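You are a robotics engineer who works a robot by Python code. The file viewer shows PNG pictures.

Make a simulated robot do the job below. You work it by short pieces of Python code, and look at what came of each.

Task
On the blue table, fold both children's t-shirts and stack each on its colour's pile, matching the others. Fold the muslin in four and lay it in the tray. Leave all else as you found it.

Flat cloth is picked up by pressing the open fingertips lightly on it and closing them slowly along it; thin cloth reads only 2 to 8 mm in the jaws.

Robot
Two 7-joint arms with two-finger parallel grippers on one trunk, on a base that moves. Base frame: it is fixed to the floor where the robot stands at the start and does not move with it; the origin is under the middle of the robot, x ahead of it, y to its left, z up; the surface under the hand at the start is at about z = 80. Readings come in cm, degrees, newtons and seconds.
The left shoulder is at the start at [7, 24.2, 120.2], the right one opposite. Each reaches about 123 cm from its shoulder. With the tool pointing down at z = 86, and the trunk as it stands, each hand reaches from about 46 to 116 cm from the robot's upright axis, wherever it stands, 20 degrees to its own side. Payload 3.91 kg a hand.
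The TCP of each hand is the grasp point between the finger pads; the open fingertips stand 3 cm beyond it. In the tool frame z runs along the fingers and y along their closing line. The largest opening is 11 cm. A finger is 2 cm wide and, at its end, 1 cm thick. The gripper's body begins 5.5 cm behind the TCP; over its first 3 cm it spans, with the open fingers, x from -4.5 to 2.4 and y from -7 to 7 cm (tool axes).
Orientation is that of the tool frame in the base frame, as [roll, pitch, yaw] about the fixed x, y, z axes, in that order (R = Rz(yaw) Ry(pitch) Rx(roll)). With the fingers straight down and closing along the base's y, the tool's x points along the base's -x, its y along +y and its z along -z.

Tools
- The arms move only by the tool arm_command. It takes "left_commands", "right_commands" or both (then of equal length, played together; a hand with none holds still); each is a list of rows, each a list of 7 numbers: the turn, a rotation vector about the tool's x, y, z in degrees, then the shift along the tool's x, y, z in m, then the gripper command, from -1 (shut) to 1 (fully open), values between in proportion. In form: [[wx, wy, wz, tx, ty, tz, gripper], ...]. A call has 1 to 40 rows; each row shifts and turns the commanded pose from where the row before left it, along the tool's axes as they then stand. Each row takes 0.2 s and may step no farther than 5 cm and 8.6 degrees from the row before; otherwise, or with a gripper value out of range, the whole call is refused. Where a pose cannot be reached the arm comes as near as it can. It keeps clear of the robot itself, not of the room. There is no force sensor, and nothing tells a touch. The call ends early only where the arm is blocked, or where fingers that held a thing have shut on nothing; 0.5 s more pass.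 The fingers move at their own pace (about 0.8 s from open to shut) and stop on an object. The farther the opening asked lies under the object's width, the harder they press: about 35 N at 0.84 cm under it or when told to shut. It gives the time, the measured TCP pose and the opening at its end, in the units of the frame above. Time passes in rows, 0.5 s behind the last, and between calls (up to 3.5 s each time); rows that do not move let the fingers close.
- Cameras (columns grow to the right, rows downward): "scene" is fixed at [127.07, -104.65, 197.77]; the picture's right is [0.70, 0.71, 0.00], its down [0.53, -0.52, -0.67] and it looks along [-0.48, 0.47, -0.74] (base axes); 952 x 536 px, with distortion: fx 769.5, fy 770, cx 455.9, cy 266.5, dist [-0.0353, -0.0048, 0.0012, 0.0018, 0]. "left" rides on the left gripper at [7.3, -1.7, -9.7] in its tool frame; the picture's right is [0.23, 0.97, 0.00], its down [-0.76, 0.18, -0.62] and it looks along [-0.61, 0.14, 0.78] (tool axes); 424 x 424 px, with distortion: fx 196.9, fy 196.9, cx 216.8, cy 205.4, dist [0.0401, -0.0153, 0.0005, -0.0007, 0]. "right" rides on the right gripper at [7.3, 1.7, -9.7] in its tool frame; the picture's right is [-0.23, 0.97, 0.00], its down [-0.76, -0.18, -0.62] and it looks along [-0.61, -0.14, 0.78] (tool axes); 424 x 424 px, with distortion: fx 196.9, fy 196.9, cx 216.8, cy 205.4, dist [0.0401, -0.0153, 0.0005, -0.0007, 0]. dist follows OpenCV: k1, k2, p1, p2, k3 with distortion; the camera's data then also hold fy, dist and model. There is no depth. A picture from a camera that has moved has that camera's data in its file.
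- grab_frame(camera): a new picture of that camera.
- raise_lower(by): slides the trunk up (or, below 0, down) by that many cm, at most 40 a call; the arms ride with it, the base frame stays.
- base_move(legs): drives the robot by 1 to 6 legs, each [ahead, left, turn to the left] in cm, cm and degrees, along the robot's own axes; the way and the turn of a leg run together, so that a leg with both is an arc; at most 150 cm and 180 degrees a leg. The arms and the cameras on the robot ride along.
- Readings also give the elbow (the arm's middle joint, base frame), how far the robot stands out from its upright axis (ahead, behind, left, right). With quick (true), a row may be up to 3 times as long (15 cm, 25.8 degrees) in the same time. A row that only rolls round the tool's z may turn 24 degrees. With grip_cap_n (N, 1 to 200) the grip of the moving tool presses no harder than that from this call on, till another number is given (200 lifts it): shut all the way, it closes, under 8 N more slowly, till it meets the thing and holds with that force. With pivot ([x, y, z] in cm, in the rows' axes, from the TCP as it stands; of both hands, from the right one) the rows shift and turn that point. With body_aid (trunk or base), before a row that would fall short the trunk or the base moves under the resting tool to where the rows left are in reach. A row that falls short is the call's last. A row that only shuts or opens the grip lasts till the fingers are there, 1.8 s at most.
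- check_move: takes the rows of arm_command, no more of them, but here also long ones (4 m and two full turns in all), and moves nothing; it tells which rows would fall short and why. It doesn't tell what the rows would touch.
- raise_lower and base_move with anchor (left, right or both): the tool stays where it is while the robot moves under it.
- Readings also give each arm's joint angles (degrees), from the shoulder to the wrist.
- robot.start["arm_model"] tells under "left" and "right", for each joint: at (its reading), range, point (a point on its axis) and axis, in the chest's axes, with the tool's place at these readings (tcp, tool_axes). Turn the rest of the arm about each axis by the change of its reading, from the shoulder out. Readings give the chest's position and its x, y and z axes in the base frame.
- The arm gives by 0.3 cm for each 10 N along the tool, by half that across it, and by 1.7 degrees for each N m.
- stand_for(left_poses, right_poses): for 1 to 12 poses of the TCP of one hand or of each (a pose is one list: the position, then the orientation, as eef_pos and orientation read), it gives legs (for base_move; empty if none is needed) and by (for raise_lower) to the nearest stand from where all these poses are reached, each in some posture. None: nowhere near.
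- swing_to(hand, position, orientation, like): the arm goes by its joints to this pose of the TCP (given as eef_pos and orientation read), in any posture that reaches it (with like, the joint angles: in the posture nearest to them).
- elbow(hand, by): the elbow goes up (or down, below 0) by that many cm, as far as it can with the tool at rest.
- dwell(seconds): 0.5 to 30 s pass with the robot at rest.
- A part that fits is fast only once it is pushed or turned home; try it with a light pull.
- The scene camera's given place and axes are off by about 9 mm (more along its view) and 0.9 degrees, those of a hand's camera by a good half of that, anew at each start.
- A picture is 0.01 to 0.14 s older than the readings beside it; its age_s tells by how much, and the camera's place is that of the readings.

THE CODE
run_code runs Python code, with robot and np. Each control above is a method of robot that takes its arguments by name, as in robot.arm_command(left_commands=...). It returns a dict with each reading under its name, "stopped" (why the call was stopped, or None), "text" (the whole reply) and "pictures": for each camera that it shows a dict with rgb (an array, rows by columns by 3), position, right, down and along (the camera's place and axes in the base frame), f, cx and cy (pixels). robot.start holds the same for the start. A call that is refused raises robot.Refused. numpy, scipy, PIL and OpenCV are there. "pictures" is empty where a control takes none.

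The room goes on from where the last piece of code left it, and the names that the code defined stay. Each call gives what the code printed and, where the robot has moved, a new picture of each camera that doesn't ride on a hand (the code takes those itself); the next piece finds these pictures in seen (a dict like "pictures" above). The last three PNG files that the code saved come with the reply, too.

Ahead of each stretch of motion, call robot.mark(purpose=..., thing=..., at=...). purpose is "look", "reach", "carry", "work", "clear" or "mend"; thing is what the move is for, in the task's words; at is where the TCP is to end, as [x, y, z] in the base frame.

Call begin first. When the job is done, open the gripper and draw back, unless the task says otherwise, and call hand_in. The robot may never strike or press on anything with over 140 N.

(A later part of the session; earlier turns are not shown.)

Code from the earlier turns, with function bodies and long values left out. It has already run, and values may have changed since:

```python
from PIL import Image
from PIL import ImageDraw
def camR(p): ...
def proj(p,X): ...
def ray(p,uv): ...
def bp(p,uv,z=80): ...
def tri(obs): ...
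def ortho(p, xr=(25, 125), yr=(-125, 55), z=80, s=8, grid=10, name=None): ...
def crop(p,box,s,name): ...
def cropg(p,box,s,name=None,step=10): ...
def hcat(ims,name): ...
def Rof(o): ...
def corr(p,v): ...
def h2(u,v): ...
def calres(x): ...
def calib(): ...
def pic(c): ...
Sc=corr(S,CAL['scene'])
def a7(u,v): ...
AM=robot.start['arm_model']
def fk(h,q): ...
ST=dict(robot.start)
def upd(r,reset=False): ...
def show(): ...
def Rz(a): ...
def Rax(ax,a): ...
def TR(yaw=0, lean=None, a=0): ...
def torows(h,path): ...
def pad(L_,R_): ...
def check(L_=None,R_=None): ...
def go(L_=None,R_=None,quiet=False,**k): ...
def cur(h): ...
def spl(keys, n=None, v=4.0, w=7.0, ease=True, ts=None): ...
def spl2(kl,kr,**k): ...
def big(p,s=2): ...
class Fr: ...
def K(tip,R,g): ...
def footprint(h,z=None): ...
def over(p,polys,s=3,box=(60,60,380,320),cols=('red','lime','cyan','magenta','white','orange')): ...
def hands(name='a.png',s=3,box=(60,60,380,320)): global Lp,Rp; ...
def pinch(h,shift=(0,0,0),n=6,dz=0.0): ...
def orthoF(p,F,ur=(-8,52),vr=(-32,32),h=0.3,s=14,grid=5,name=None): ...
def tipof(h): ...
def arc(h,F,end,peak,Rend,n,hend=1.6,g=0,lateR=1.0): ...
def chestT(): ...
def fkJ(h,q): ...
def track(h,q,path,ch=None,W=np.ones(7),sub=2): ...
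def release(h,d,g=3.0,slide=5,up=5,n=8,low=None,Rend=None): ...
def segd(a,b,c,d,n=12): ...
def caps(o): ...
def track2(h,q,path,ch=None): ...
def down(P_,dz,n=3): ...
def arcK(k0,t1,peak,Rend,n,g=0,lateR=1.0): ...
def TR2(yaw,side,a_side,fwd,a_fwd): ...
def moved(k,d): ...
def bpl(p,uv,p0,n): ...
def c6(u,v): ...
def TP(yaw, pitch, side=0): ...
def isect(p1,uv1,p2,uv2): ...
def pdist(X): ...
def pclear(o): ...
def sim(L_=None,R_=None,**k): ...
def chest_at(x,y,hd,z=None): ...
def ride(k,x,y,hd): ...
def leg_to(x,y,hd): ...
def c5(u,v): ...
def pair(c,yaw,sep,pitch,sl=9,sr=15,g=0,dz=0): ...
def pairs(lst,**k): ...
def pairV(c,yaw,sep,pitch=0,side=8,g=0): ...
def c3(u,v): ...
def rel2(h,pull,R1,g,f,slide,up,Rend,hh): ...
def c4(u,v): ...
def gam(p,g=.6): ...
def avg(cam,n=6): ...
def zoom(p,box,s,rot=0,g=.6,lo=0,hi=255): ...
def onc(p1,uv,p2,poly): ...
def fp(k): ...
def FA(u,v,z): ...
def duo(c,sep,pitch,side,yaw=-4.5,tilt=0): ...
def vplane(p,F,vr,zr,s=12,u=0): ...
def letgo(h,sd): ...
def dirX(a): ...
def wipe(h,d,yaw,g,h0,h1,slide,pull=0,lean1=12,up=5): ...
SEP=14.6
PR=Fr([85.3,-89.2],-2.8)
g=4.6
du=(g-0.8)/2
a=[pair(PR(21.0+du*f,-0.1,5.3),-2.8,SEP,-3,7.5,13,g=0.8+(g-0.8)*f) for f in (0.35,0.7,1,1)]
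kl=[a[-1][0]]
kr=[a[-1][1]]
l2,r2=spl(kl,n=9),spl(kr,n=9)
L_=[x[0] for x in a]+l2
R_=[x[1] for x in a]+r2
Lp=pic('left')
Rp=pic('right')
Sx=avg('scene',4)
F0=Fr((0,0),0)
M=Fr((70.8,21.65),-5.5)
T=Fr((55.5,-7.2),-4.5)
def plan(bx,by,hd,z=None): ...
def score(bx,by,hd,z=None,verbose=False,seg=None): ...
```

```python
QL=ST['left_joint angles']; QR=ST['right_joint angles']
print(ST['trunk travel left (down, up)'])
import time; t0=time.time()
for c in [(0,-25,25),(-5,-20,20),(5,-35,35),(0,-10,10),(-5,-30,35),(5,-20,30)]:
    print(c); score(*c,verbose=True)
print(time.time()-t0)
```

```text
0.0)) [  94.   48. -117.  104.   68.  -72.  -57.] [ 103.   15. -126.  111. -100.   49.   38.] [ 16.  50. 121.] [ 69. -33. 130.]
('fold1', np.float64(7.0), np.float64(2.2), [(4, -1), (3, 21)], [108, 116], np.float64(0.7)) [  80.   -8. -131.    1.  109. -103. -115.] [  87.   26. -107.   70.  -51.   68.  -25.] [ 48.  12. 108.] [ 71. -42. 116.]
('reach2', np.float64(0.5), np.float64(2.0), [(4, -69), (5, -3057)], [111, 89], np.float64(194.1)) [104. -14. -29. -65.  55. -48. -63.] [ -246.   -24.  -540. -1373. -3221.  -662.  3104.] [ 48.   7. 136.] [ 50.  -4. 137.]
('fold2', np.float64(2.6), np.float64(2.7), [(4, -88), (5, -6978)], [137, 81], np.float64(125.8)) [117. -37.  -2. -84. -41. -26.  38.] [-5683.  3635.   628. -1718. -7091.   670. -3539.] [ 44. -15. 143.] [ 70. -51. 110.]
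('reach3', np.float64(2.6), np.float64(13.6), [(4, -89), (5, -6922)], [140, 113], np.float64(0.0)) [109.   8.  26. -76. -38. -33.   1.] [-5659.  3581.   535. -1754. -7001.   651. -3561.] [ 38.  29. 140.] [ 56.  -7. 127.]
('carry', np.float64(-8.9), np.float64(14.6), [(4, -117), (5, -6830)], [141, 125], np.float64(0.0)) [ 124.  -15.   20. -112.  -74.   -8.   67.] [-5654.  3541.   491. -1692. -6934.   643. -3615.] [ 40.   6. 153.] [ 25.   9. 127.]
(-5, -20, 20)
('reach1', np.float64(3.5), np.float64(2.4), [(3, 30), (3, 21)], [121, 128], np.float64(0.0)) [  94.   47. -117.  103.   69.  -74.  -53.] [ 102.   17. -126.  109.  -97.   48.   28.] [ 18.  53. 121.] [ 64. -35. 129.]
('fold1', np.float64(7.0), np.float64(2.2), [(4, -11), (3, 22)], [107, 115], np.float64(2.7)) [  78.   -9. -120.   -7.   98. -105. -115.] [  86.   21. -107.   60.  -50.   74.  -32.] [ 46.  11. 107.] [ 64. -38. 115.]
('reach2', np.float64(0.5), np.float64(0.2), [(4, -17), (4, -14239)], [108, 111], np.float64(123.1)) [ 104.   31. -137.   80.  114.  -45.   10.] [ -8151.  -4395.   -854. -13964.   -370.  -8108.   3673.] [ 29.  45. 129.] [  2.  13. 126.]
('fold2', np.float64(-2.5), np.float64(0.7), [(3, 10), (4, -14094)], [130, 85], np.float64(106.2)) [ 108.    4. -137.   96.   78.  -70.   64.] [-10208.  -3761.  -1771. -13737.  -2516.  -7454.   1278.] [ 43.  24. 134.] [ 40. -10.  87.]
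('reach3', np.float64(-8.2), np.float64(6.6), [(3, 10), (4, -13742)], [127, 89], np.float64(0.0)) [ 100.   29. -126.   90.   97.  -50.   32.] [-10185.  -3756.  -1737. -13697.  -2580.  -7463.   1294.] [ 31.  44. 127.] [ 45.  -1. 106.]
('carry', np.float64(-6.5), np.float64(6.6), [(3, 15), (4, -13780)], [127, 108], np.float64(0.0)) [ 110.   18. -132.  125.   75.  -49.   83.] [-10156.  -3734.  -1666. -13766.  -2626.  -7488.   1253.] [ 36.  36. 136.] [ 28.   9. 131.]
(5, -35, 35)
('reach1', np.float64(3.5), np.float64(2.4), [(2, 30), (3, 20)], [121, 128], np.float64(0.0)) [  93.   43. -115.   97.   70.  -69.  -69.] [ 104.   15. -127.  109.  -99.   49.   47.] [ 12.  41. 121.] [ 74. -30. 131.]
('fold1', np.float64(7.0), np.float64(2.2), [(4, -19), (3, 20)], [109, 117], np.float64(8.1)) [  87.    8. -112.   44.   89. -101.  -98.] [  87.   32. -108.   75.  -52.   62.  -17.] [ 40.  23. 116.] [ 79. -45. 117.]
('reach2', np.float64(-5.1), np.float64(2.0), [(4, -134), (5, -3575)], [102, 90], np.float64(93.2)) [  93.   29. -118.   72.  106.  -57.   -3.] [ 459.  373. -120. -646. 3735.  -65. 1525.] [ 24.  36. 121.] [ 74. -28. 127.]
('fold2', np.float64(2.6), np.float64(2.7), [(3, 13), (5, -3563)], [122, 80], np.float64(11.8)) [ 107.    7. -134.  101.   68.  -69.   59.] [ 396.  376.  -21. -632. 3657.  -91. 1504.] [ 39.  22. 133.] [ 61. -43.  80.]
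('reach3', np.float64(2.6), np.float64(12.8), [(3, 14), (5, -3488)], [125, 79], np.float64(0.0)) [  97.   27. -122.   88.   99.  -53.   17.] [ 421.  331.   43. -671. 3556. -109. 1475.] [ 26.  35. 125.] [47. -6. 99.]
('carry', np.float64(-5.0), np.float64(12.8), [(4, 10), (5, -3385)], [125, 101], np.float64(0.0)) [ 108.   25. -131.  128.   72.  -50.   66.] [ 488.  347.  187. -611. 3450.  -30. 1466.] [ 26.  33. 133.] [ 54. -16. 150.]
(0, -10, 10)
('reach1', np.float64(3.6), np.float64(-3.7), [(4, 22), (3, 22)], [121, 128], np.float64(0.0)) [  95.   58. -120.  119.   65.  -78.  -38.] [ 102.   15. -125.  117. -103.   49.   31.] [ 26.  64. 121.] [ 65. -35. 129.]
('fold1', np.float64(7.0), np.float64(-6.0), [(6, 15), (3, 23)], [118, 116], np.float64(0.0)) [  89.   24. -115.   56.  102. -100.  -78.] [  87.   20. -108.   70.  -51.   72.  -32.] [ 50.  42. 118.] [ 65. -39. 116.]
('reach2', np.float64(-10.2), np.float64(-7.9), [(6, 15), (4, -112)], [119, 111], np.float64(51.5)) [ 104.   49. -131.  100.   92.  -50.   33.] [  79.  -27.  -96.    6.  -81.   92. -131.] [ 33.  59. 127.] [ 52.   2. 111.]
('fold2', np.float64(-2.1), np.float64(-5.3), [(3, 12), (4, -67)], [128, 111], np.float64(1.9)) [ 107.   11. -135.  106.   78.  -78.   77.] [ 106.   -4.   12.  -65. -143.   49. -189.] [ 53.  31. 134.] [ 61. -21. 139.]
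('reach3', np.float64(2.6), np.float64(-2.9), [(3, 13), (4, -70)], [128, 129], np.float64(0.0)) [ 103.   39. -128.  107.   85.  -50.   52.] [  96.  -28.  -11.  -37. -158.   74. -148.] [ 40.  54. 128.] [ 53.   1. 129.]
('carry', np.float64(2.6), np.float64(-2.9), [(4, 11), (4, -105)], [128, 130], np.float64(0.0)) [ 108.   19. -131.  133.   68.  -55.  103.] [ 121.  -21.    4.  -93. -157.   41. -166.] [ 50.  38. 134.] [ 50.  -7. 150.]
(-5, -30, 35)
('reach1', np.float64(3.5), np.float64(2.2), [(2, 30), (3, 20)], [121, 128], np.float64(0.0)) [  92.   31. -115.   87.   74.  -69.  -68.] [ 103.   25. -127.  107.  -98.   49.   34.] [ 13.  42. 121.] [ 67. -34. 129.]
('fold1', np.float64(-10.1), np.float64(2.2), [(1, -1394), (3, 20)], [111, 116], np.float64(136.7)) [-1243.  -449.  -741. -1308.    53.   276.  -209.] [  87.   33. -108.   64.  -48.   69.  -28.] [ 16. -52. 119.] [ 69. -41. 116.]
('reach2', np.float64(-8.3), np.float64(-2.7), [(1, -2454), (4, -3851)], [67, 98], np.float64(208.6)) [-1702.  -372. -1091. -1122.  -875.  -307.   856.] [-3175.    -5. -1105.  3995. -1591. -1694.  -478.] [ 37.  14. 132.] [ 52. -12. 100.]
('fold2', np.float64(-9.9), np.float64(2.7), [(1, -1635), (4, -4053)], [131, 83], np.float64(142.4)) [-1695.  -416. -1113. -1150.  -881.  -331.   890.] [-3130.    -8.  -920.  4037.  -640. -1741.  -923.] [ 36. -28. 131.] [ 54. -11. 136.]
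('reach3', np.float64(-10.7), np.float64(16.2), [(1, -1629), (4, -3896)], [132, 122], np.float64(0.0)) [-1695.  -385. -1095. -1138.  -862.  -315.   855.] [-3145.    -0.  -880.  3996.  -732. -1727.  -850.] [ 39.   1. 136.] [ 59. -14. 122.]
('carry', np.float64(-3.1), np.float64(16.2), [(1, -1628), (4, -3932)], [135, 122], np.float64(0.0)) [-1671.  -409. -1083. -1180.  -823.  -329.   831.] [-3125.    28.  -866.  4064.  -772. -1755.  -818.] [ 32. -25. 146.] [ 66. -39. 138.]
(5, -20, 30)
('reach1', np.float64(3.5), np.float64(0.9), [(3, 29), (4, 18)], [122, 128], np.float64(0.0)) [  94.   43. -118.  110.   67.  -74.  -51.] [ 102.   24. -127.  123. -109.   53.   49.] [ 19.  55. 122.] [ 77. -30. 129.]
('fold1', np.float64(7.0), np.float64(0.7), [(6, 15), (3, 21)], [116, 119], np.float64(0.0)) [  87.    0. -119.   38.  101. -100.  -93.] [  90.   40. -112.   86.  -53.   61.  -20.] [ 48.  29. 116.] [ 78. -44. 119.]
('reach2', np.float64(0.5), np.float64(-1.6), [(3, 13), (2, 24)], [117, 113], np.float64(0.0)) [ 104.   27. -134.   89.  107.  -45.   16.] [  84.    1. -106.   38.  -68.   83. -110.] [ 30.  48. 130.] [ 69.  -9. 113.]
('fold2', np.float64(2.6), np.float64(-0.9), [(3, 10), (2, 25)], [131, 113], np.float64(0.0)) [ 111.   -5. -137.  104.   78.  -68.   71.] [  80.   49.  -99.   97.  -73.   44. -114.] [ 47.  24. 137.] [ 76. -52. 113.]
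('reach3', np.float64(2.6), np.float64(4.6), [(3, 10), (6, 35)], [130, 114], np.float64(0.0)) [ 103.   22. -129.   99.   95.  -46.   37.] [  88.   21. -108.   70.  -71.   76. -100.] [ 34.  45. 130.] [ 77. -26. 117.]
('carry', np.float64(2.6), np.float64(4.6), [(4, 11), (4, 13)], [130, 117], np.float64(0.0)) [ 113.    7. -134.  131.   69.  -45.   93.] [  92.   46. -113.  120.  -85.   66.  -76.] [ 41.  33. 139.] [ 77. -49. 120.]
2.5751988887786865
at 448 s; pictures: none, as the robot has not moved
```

```python
up=lambda k,d:(k[0]+[0,0,d],k[1],k[2])
tipk=lambda k:k[0]+3*k[1][:,2]
def plan2(bx,by,hd,cx=77,cy=-42,an=-10):
    N=Fr((cx,cy),an); ya=84.5; yb=an+90
    l0,r0=ride(cur('left'),bx,by,hd),ride(cur('right'),bx,by,hd)
    seg={}
    p0=pair(M(0,-13.3,0),ya,27,-3,0,0,g=3.5)
    seg['reach1']=(spl([l0,up(p0[0],10),p0[0]],n=24),spl([r0,up(p0[1],10),p0[1]],n=24))
    ks=[p0,pair(M(0,-11,20),ya,27,0,0,0),pair(M(1,-16,36),ya,27,0,0,0),pair(N(0,10,33),yb,27,0,0,0),pair(N(0,-10,8),yb,27,0,0,0)]
    seg['lay']=tuple(spl([k[i] for k in ks],n=36) for i in(0,1))
    p1=pair(N(0,13,2),yb,27,35,0,0)
    seg['fold1']=tuple(arcK(ks[-1][i],tipk(p1[i]),6,p1[i][1],16) for i in(0,1))
    p2=pair(N(13.5,7.5,0),an,12.8,3)
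    seg['reach2']=tuple(spl([p1[i],up(p1[i],8),up(p2[i],12),p2[i]],n=24) for i in(0,1))
    p3=pair(N(-13,7.5,2),an,12.8,-35)
    seg['fold2']=tuple(arcK(p2[i],tipk(p3[i]),11,p3[i][1],16) for i in(0,1))
    p4=pair(N(-1.5,7.5,0),an,12.8,3)
    seg['reach3']=tuple(spl([p3[i],up(p3[i],8),up(p4[i],8),p4[i]],n=14) for i in(0,1))
    ks=[p4,pair(N(-7,7.5,20),an,12.8,3),pair(T(-5,0,20),-4.5,12.8,8),pair(T(5,0,2),-4.5,12.8,0)]
    seg['carry']=tuple(spl([k[i] for k in ks],n=24) for i in(0,1))
    return seg
def sc2(b,n,z=None):
    print(b,n)
    for r in score(*b,z=z,seg=plan2(*b,*n)): print('   ',r[0],float(r[1]),float(r[2]),r[3],r[4],float(r[5]))
for b,n in [((0,-30,10),(77,-42,-10)),((-4,-28,5),(77,-42,-10)),((-4,-28,15),(77,-42,-5)),((-4,-22,0),(77,-40,-20)),((-4,-35,15),(77,-42,-10))]: sc2(b,n)
```

```text
(0, -30, 10) (77, -42, -10)
    reach1 2.6 9.5 [(4, 19), (2, 20)] [121, 118] 0.0
    lay 10.4 12.1 [(2, 19), (2, 18)] [121, 118] 0.0
    fold1 10.5 12.5 [(2, 20), (6, 19)] [113, 121] 0.0
    reach2 -0.7 11.8 [(2, 26), (6, 16)] [113, 120] 0.0
    fold2 2.6 13.7 [(4, 23), (4, 8)] [113, 120] 0.0
    reach3 2.6 13.0 [(4, 20), (4, 5)] [115, 121] 0.0
    carry 2.5 10.2 [(4, 15), (4, 16)] [117, 123] 0.0
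(-4, -28, 5) (77, -42, -10)
    reach1 2.2 9.5 [(4, 21), (2, 13)] [121, 116] 0.0
    lay 9.2 11.9 [(6, 21), (2, 10)] [121, 116] 0.0
    fold1 9.4 12.8 [(2, 23), (6, 19)] [113, 119] 0.0
    reach2 -0.7 12.1 [(2, 27), (6, 16)] [112, 118] 0.0
    fold2 2.6 13.9 [(4, 26), (5, 14)] [113, 119] 0.0
    reach3 2.6 13.3 [(4, 23), (4, 12)] [116, 121] 0.0
    carry 2.5 10.0 [(4, 17), (4, 22)] [117, 123] 0.0
(-4, -28, 15) (77, -42, -5)
    reach1 2.8 12.2 [(4, 27), (2, 27)] [121, 118] 0.0
    lay 8.5 15.1 [(2, 10), (6, 25)] [122, 118] 0.0
    fold1 8.6 15.0 [(2, 10), (6, 21)] [113, 122] 0.0
    reach2 -0.7 14.3 [(2, 14), (6, 17)] [112, 119] 0.0
    fold2 2.6 17.2 [(2, 15), (4, 9)] [113, 119] 0.0
    reach3 2.6 16.6 [(4, 27), (4, 6)] [117, 120] 0.0
    carry 2.6 12.9 [(4, 22), (4, 16)] [117, 122] 0.0
(-4, -22, 0) (77, -40, -20)
    reach1 1.8 4.5 [(4, 17), (2, 13)] [121, 116] 0.0
    lay 9.8 6.6 [(4, 18), (2, 11)] [121, 116] 0.0
    fold1 10.5 9.4 [(2, 28), (6, 17)] [112, 117] 0.0
    reach2 -0.7 8.7 [(2, 25), (6, 15)] [112, 117] 0.0
    fold2 2.6 8.3 [(2, 26), (3, 16)] [112, 121] 0.0
    reach3 2.6 7.5 [(4, 25), (4, 15)] [114, 127] 0.0
    carry 2.3 4.3 [(4, 14), (3, 19)] [116, 127] 0.0
(-4, -35, 15) (77, -42, -10)
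    reach1 2.8 17.4 [(4, 29), (2, 19)] [121, 116] 0.0
    lay 10.4 19.2 [(2, 19), (2, 16)] [121, 116] 0.0
    fold1 10.5 18.7 [(2, 19), (6, 19)] [112, 120] 0.0
    reach2 -0.7 18.2 [(2, 17), (6, 15)] [112, 120] 0.0
    fold2 2.6 18.3 [(2, 18), (4, 11)] [112, 121] 0.0
    reach3 2.6 17.8 [(4, 26), (4, 9)] [115, 122] 0.0
    carry 2.5 17.9 [(4, 24), (4, 21)] [116, 124] 0.0
at 448 s; pictures: none, as the robot has not moved
```

```python
sc2((-4,-33,11),(80,-46,-10))
leg=leg_to(-4,-33,11); print(leg)
robot.mark(purpose="reach",thing="muslin",at=[float(x) for x in M(-13.5,-13.3,3)])
r=robot.base_move(legs=[leg]); upd(r,True); show(); print(r['stopped'])
hands('h.png',2,(0,0,424,424))
```

```text
(-4, -33, 11) (80, -46, -10)
    reach1 2.7 14.7 [(4, 26), (2, 15)] [121, 116] 0.0
    lay 9.0 17.2 [(2, 17), (2, 13)] [121, 116] 0.0
    fold1 9.2 19.4 [(2, 17), (6, 20)] [111, 119] 0.0
    reach2 -0.7 18.7 [(2, 12), (6, 16)] [111, 119] 0.0
    fold2 2.6 19.7 [(2, 13), (5, 14)] [112, 119] 0.0
    reach3 2.6 19.0 [(4, 30), (4, 12)] [116, 121] 0.0
    carry 2.5 15.0 [(4, 21), (4, 22)] [116, 123] 0.0
[-11.377898685169813, 32.241532555230854, 15.2]
left [93.08, -25.3, 101.82] [-176.0, 7.4, 103.0] err [0. 0. 0.] [0. 0. 0.] gap 4.58 
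   q [94.7, 7.2, -98.0, 56.8, 105.3, -82.7, -40.0] elb [50.7, 5.1, 124.5]
right [96.4, -40.57, 101.74] [-175.9, -13.2, 101.6] err [0. 0. 0.] [0. 0. 0.] gap 4.56 
   q [101.5, 35.0, -110.4, 68.6, -62.7, 77.5, -62.9] elb [57.8, -74.9, 128.5]
t 450.8 base [-4.02, -33.58, 11.1] chest [-2.35, -33.39, 120.49] stopped None
None
at 451 s; pictures: scene, h.png
```

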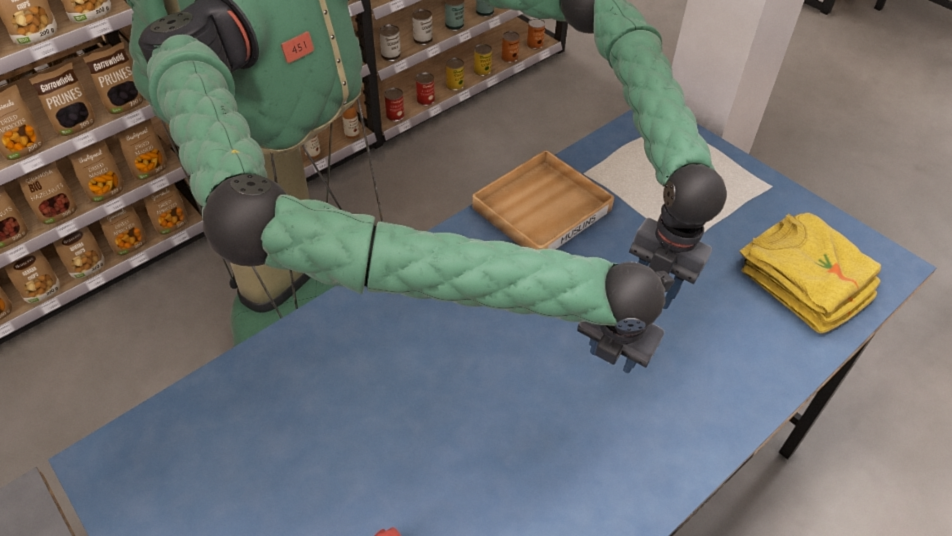

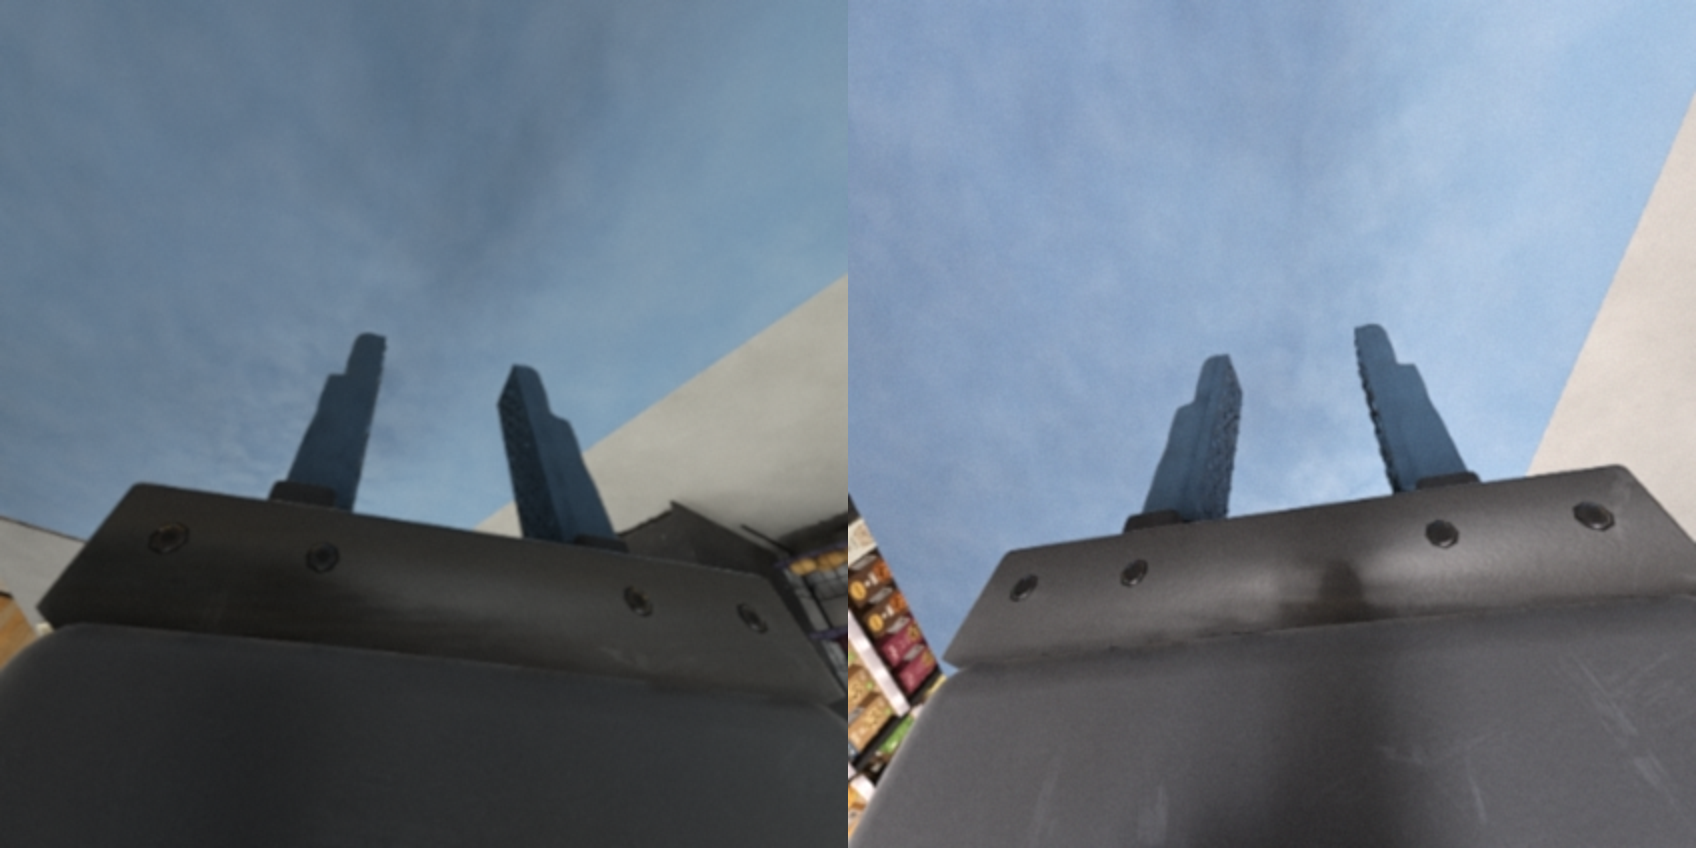

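```python
Sx=avg('scene',4); St=Sx
hcat([orthoF(Sx,T,(-16,16),(-16,16),4,22,grid=2),orthoF(Sx,T,(-16,16),(-16,16),0.5,22,grid=2)],'t.png')
ya=84.5
kL=K(M(-13.5,-13.2,4),TP(ya,-3,0),3.5); kR=K(M(13.7,-13.7,4),TP(ya,-3,0),3.5)
mL=K(M(-11.5,-16,13),TP(ya-8,-2,0),3.5); mR=K(M(14.5,-18,13),TP(ya-8,-2,-2),3.5)
L_,R_=pairs([(mL,mR),(kL,kR)],v=3.8,w=6.5)
print(len(L_)); sim(L_,R_); check(L_,R_)
```

```text
20
min clearance 3.0 (parts 2,4) at row 2
L elbow min z 122.9 at [ 21.72  40.98 122.89] end [ 21.72  40.98 122.89] miss 0.0 
   qmin [  94.    7. -116.   56.   82.  -83.  -40.] qmax [103.  57. -98. 117. 105. -73.  43.] qend [  97.   57. -116.  116.   82.  -73.   43.]
R elbow min z 118.4 at [ 58.64 -36.37 118.36] end [ 58.64 -36.37 118.36] miss 0.0 
   qmin [  89.   -6. -110.   48.  -76.   72. -111.] qmax [ 101.   34. -108.   70.  -62.   78.  -64.] qend [  89.   -6. -110.   48.  -76.   72. -111.]
pillar clearance 14.6 at row 8
left 20 rows; max step 0.047 4.8
right 20 rows; max step 0.042 4.8
every row is in reach
at 451 s; pictures: scene, t.png
```

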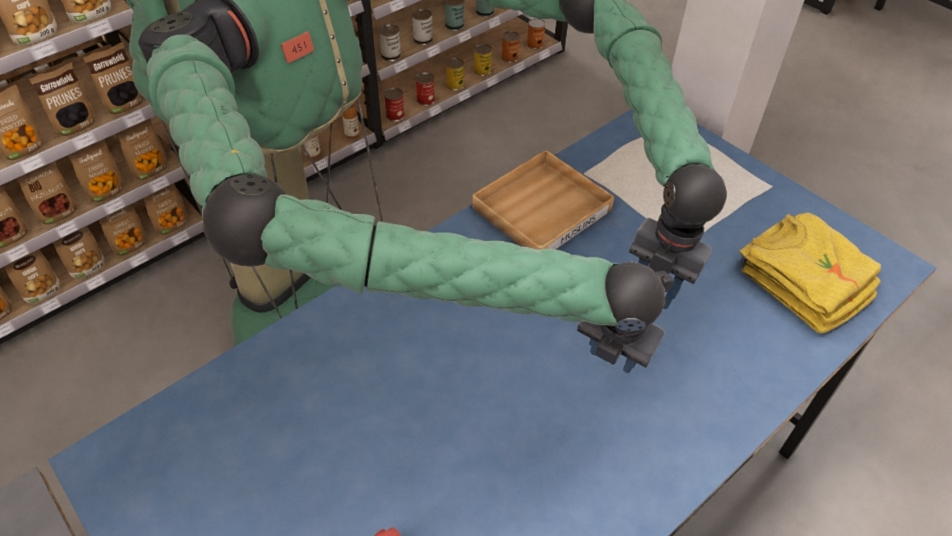

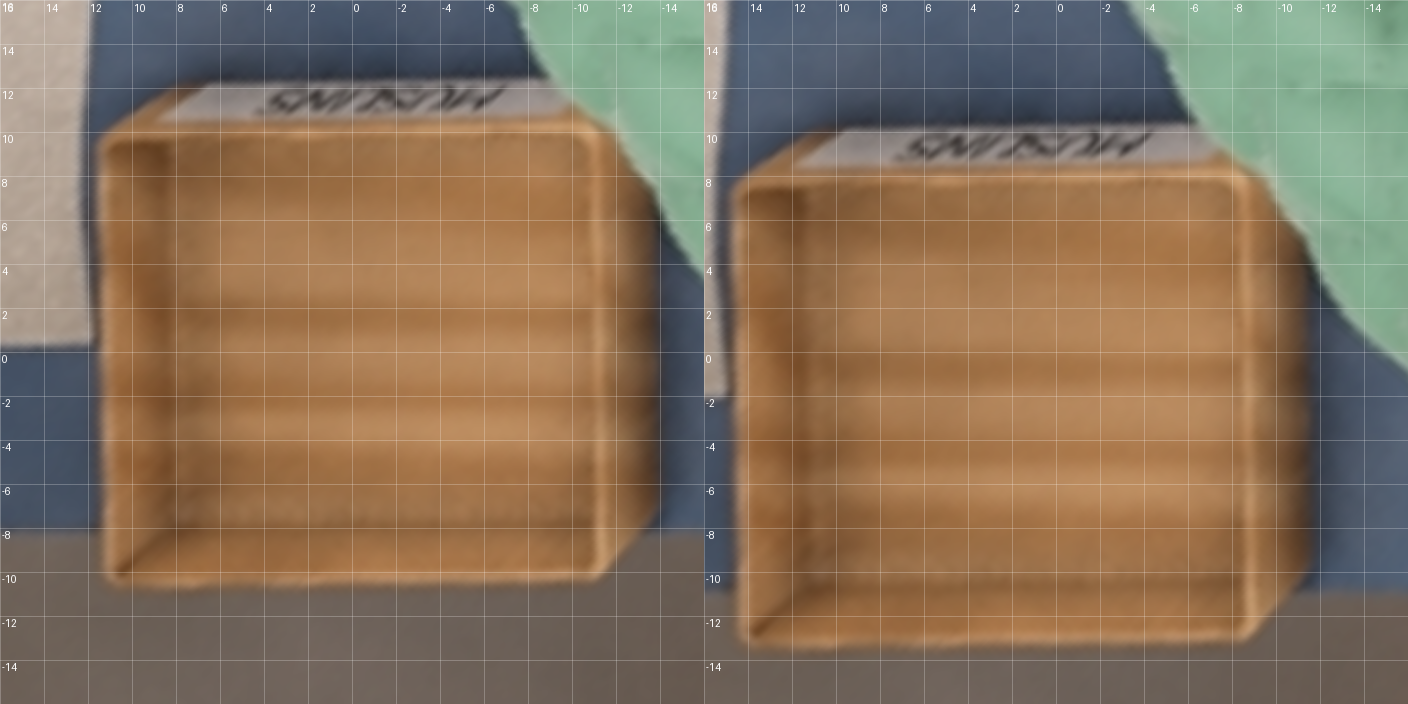

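```python
robot.mark(purpose="reach",thing="muslin's two right corners",at=[float(x) for x in M(-13.5,-13.2,3)])
go(L_,R_)
Lp=pic('left');Rp=pic('right')
hcat([over(Lp,footprint('left',80.2),3),over(Rp,footprint('right',80.2),3)],'h.png')
def fpF(im,F,h,ur,vr,s):
    d=ImageDraw.Draw(im)
    for q in footprint(h):
        uv=[F.inv(x) for x in q]; d.line([((vr[1]-a[1])*s,(ur[1]-a[0])*s) for a in uv],fill='red')
    return im
hcat([fpF(orthoF(Lp,M,(-20,-6),(-22,-6),0.2,45,grid=1),M,'left',(-20,-6),(-22,-6),45),fpF(orthoF(Rp,M,(6,20),(-22,-6),0.2,45,grid=1),M,'right',(6,20),(-22,-6),45)],'o.png')
```

```text
left [56.0, 9.62, 86.93] [177.1, 0.1, 174.6] err [-0.08 -0.03 -0.07] [-0.11 -0.09  0.1 ] gap 3.69 
   q [97.4, 58.1, -115.1, 117.6, 81.7, -73.4, 44.0] elb [20.8, 41.0, 122.9]
right [83.11, 6.66, 87.0] [176.9, 0.0, 174.1] err [0.   0.12 0.  ] [ 0.1  -0.01 -0.4 ] gap 3.67 
   q [90.3, -5.1, -109.9, 51.3, -76.3, 71.2, -108.8] elb [58.6, -37.6, 119.4]
t 456.0 base [-4.01, -33.6, 11.1] chest [-2.68, -32.7, 120.33] stopped None
at 456 s; pictures: scene, h.png, o.png
```

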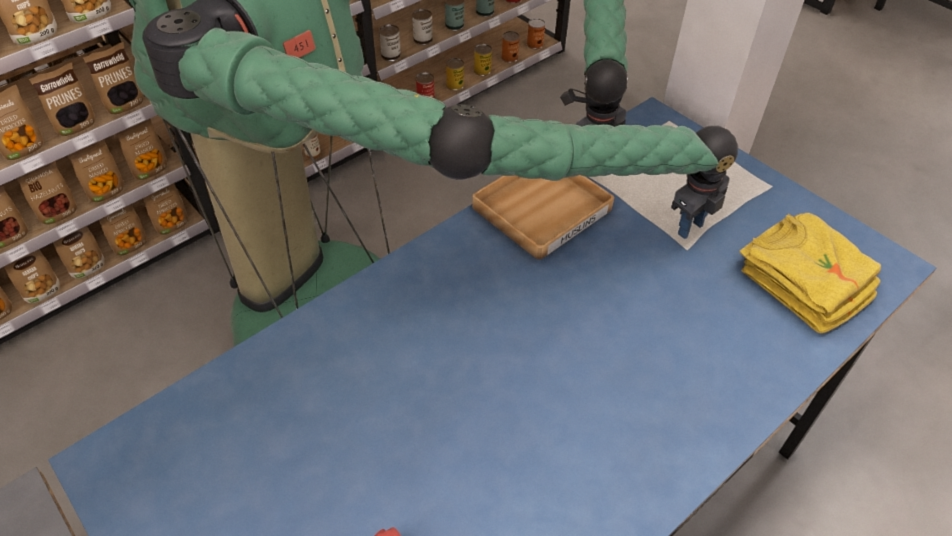

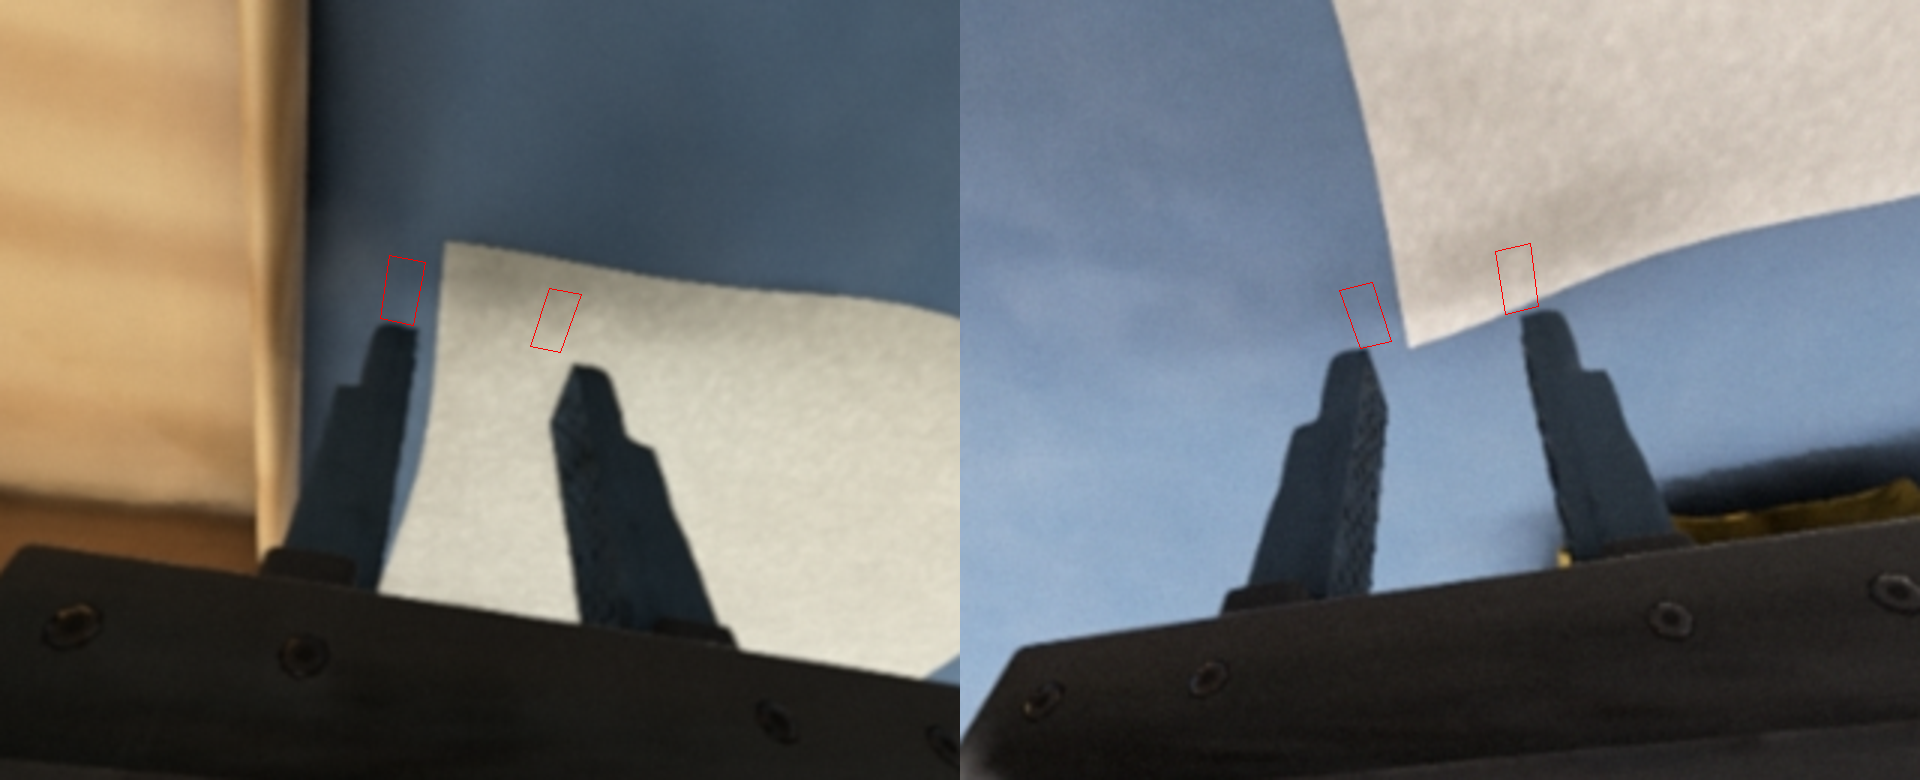

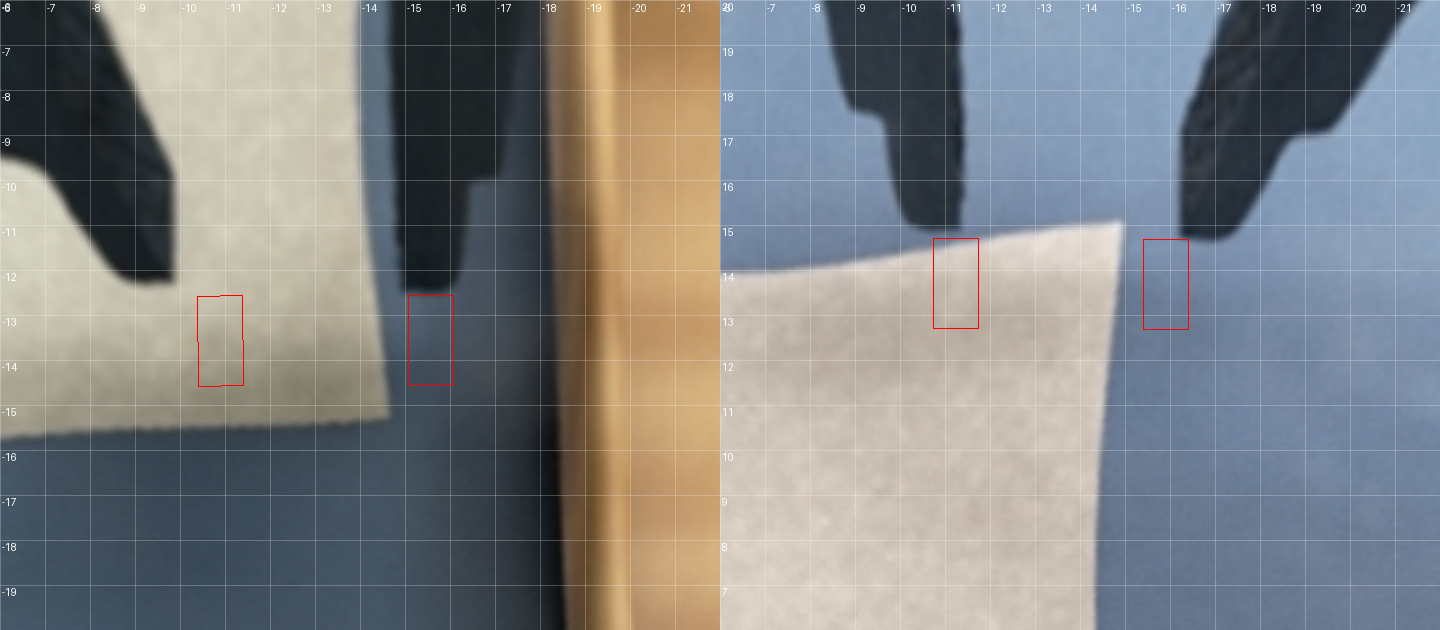

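```python
robot.mark(purpose="reach",thing="muslin's two right corners",at=[float(x) for x in M(-13.6,-12.8,2.85)])
kL=K(M(-13.6,-12.8,-0.15),TP(ya,-3,0),3.5); kR=K(M(13.4,-13.3,-0.15),TP(ya,-3,0),3.5)
L_,R_=pairs([(K(M(-13.6,-12.8,1.2),kL[1],3.5),K(M(13.4,-13.3,1.2),kR[1],3.5)),(kL,kR)],n=6)
go(L_,R_)
go(pinch('left',1.6*M.v,n=5),pinch('right',1.6*M.v,n=5))
hands('h.png',3)
```

```text
left [55.97, 10.07, 83.12] [177.1, 0.2, 174.6] err [-0.05  0.01  0.27] [-0.12 -0.19  0.1 ] gap 3.65 
   q [95.4, 57.4, -116.9, 116.1, 79.5, -70.4, 44.1] elb [21.4, 40.7, 121.5]
right [82.84, 7.1, 83.12] [177.0, 0.1, 174.1] err [-0.01  0.13  0.27] [-0.01 -0.1  -0.4 ] gap 3.69 
   q [87.7, -6.5, -110.7, 48.7, -77.3, 69.8, -109.5] elb [58.1, -36.4, 116.8]
t 457.5 base [-4.01, -33.6, 11.1] chest [-2.82, -32.75, 120.14] stopped None
left [56.18, 11.47, 83.09] [177.2, 0.3, 174.2] err [ 0.01 -0.18  0.24] [-0.23 -0.28 -0.3 ] gap 0.17 
   q [95.3, 58.4, -116.7, 115.2, 79.7, -70.3, 41.9] elb [20.6, 41.1, 121.4]
right [82.93, 8.66, 83.07] [176.8, -0.2, 174.4] err [-0.07  0.1   0.22] [ 0.22  0.18 -0.1 ] gap 0.36 
   q [86.9, -8.7, -110.2, 45.0, -76.9, 70.6, -111.3] elb [57.3, -34.5, 116.1]
t 459.0 base [-4.01, -33.6, 11.1] chest [-2.85, -32.79, 120.1] stopped None
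at 459 s; pictures: scene, h.png
```

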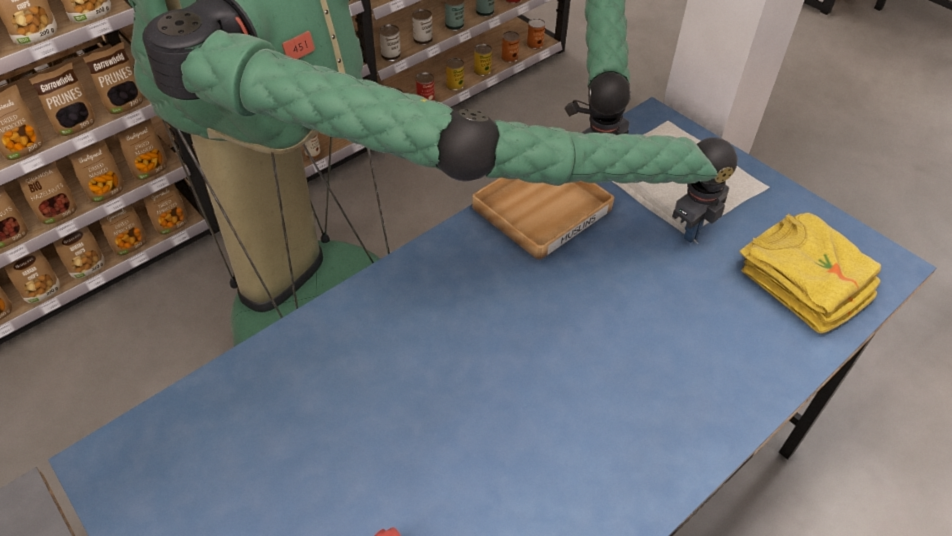

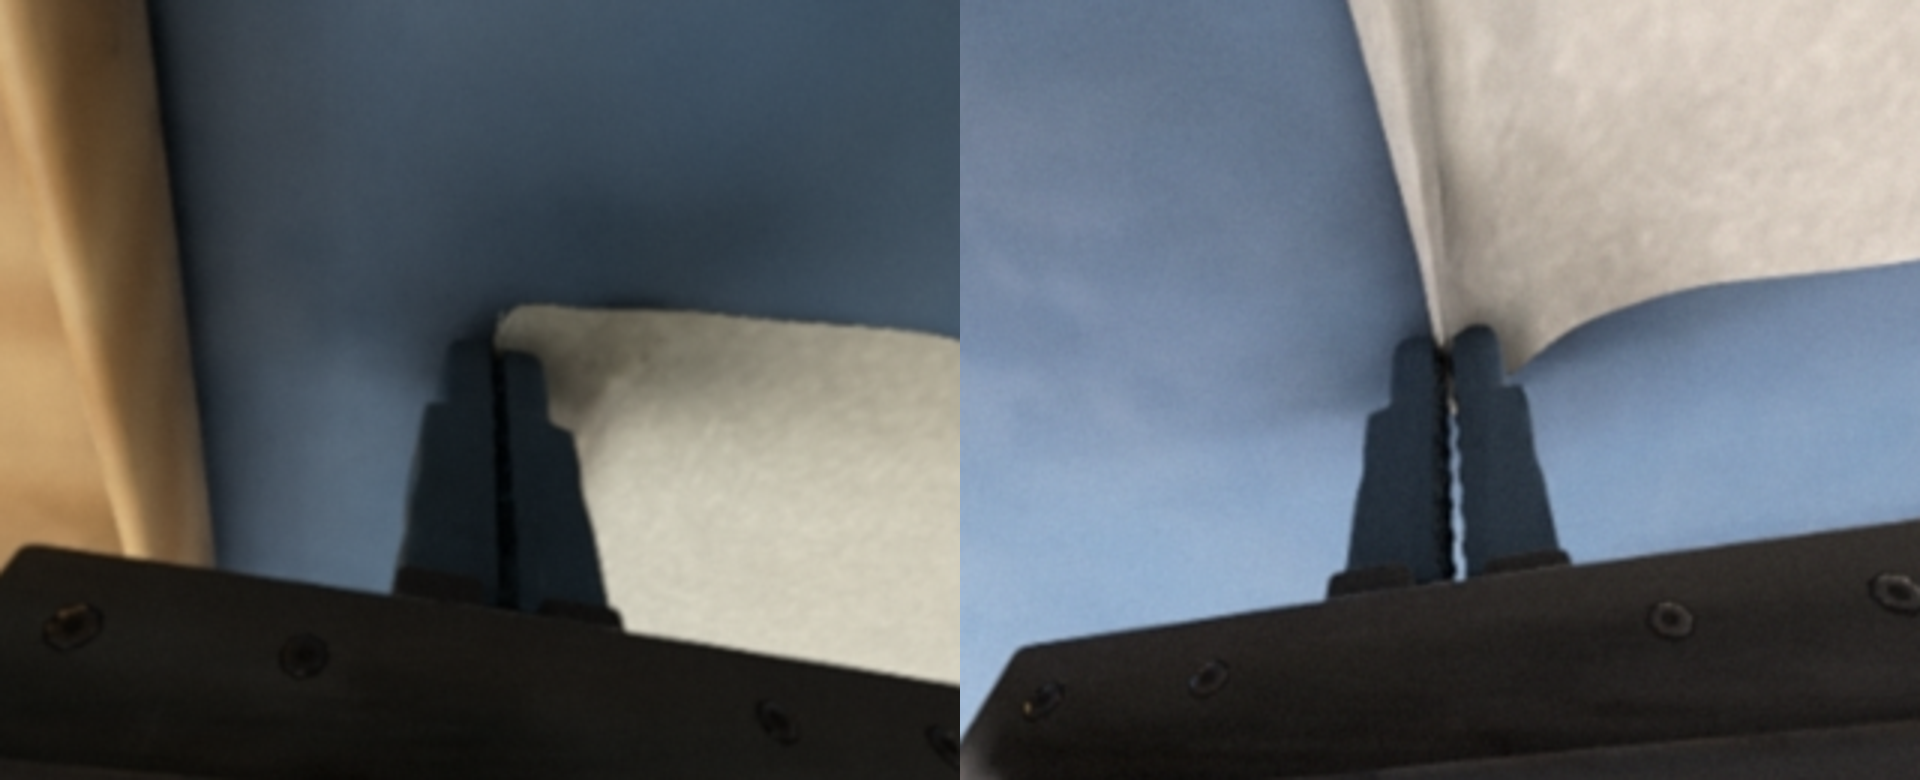

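```python
Lq=avg('left',4);Rq=avg('right',4)
hcat([Image.fromarray(Lq['rgb'][140:240,185:285]).resize((900,900),Image.BICUBIC),Image.fromarray(Rq['rgb'][120:220,170:270]).resize((900,900),Image.BICUBIC)],'z.png')
hcat([Image.fromarray(Lq['rgb']).resize((848,848),Image.BICUBIC),Image.fromarray(Rq['rgb']).resize((848,848),Image.BICUBIC)],'h.png')
```

```text
at 459 s; pictures: z.png, h.png
```

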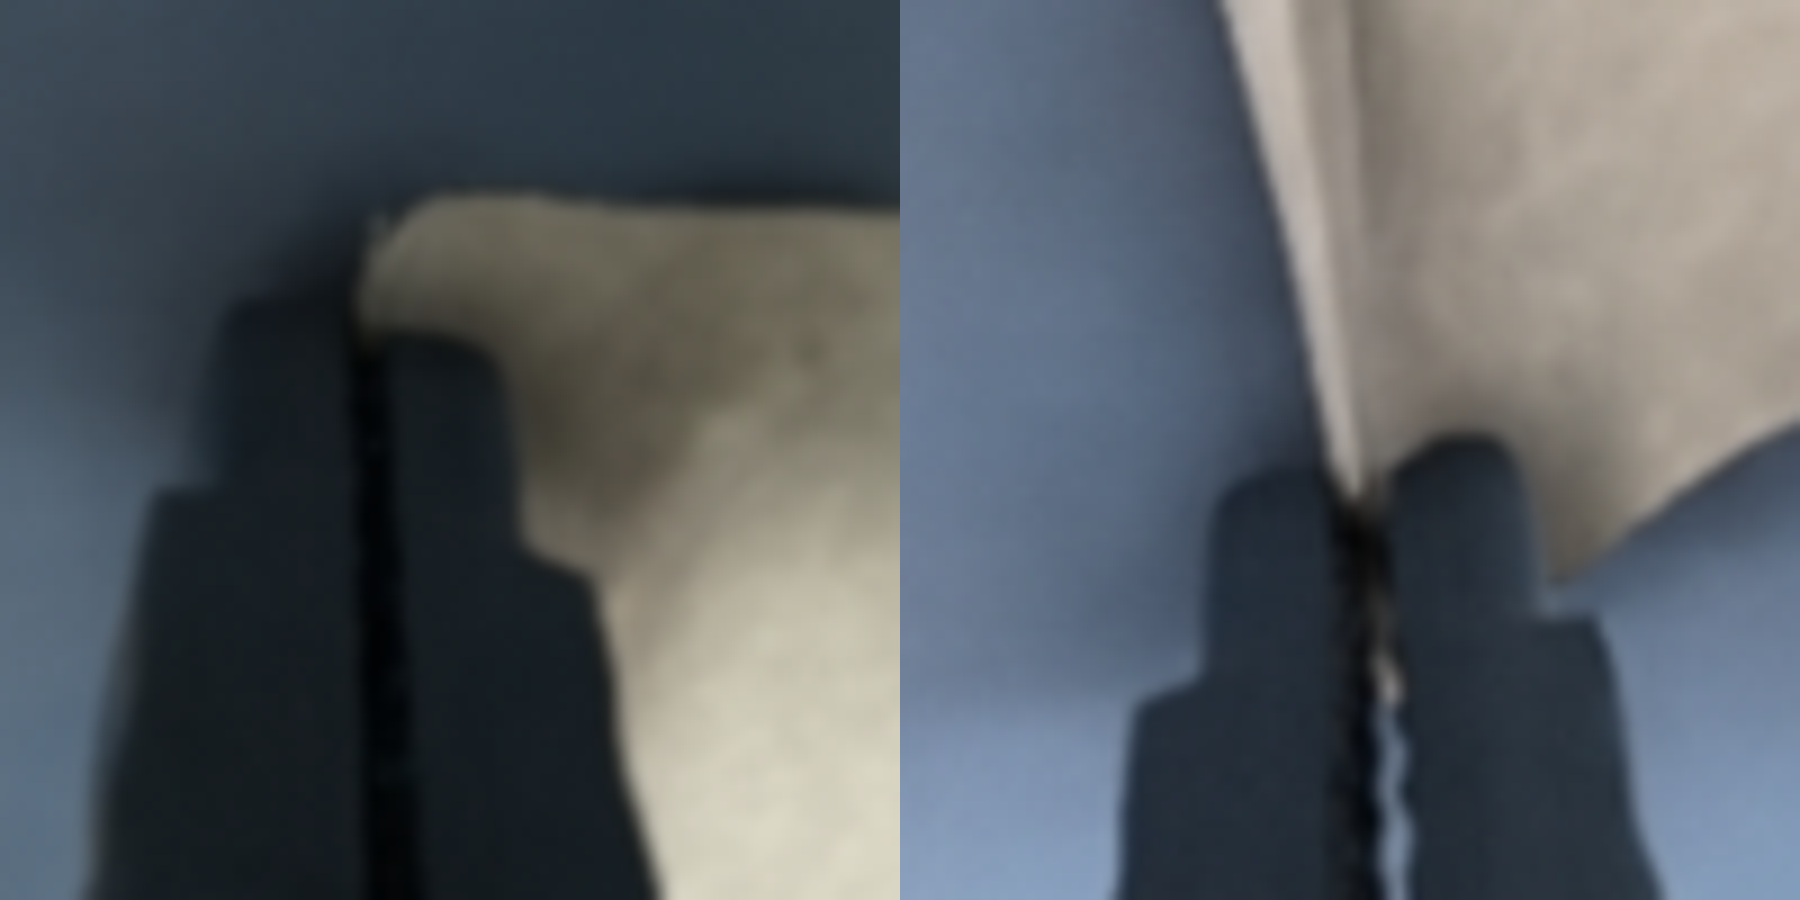

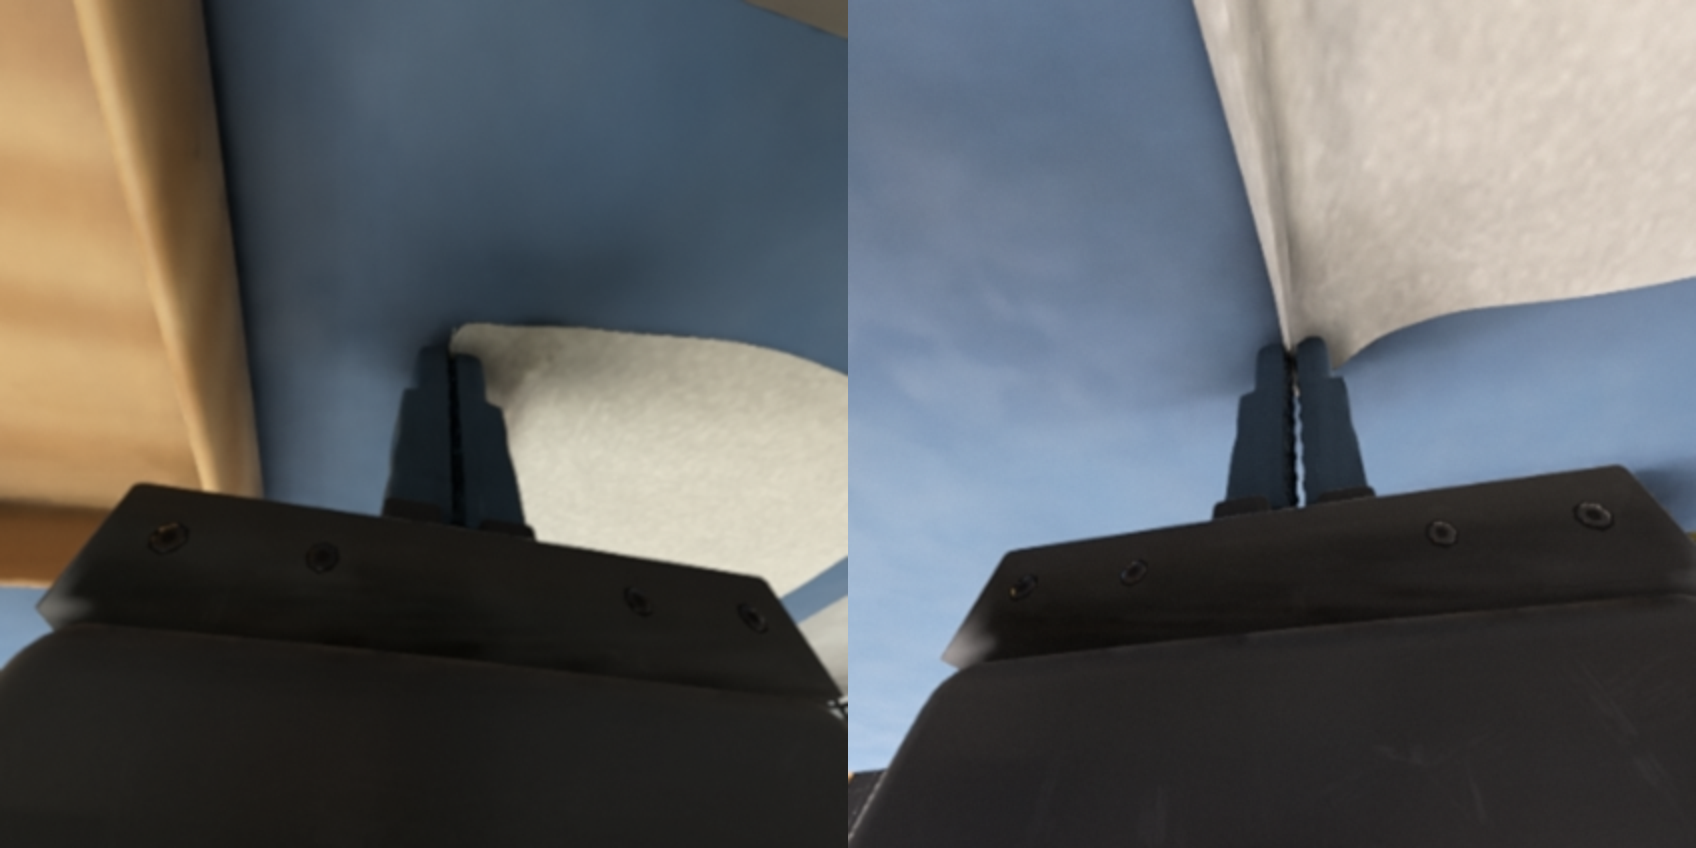

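```python
N=Fr((80,-46),-10)
robot.mark(purpose="carry",thing="muslin to the free middle of the table",at=[float(x) for x in N(-13.5,-10,11)])
tl,tr=tipof('left'),tipof('right')
L_,R_=pairs([(K(tl+[0,0,7]+M.v*1.0,TP(ya,-3,0),0),K(tr+[0,0,7]+M.v*1.0,TP(ya,-3,0),0))],n=6)
go(L_,R_)
Lq=avg('left',2);Rq=avg('right',2)
hcat([Image.fromarray(Lq['rgb']).resize((848,848),Image.BICUBIC),Image.fromarray(Rq['rgb']).resize((848,848),Image.BICUBIC)],'h.png')
```

```text
left [56.24, 12.66, 89.73] [177.1, 0.1, 174.3] err [-0.03  0.02 -0.12] [-0.11 -0.09 -0.2 ] gap 0.17 
   q [97.9, 60.9, -113.0, 116.8, 83.0, -75.6, 39.7] elb [18.4, 42.0, 123.8]
right [83.11, 9.77, 89.81] [177.2, 0.1, 174.4] err [ 0.01  0.21 -0.04] [-0.21 -0.08 -0.1 ] gap 0.15 
   q [90.4, -8.9, -108.5, 45.8, -76.0, 73.8, -110.5] elb [57.3, -34.3, 120.3]
t 460.8 base [-4.01, -33.6, 11.1] chest [-2.67, -32.64, 121.1] stopped None
at 461 s; pictures: scene, h.png
```

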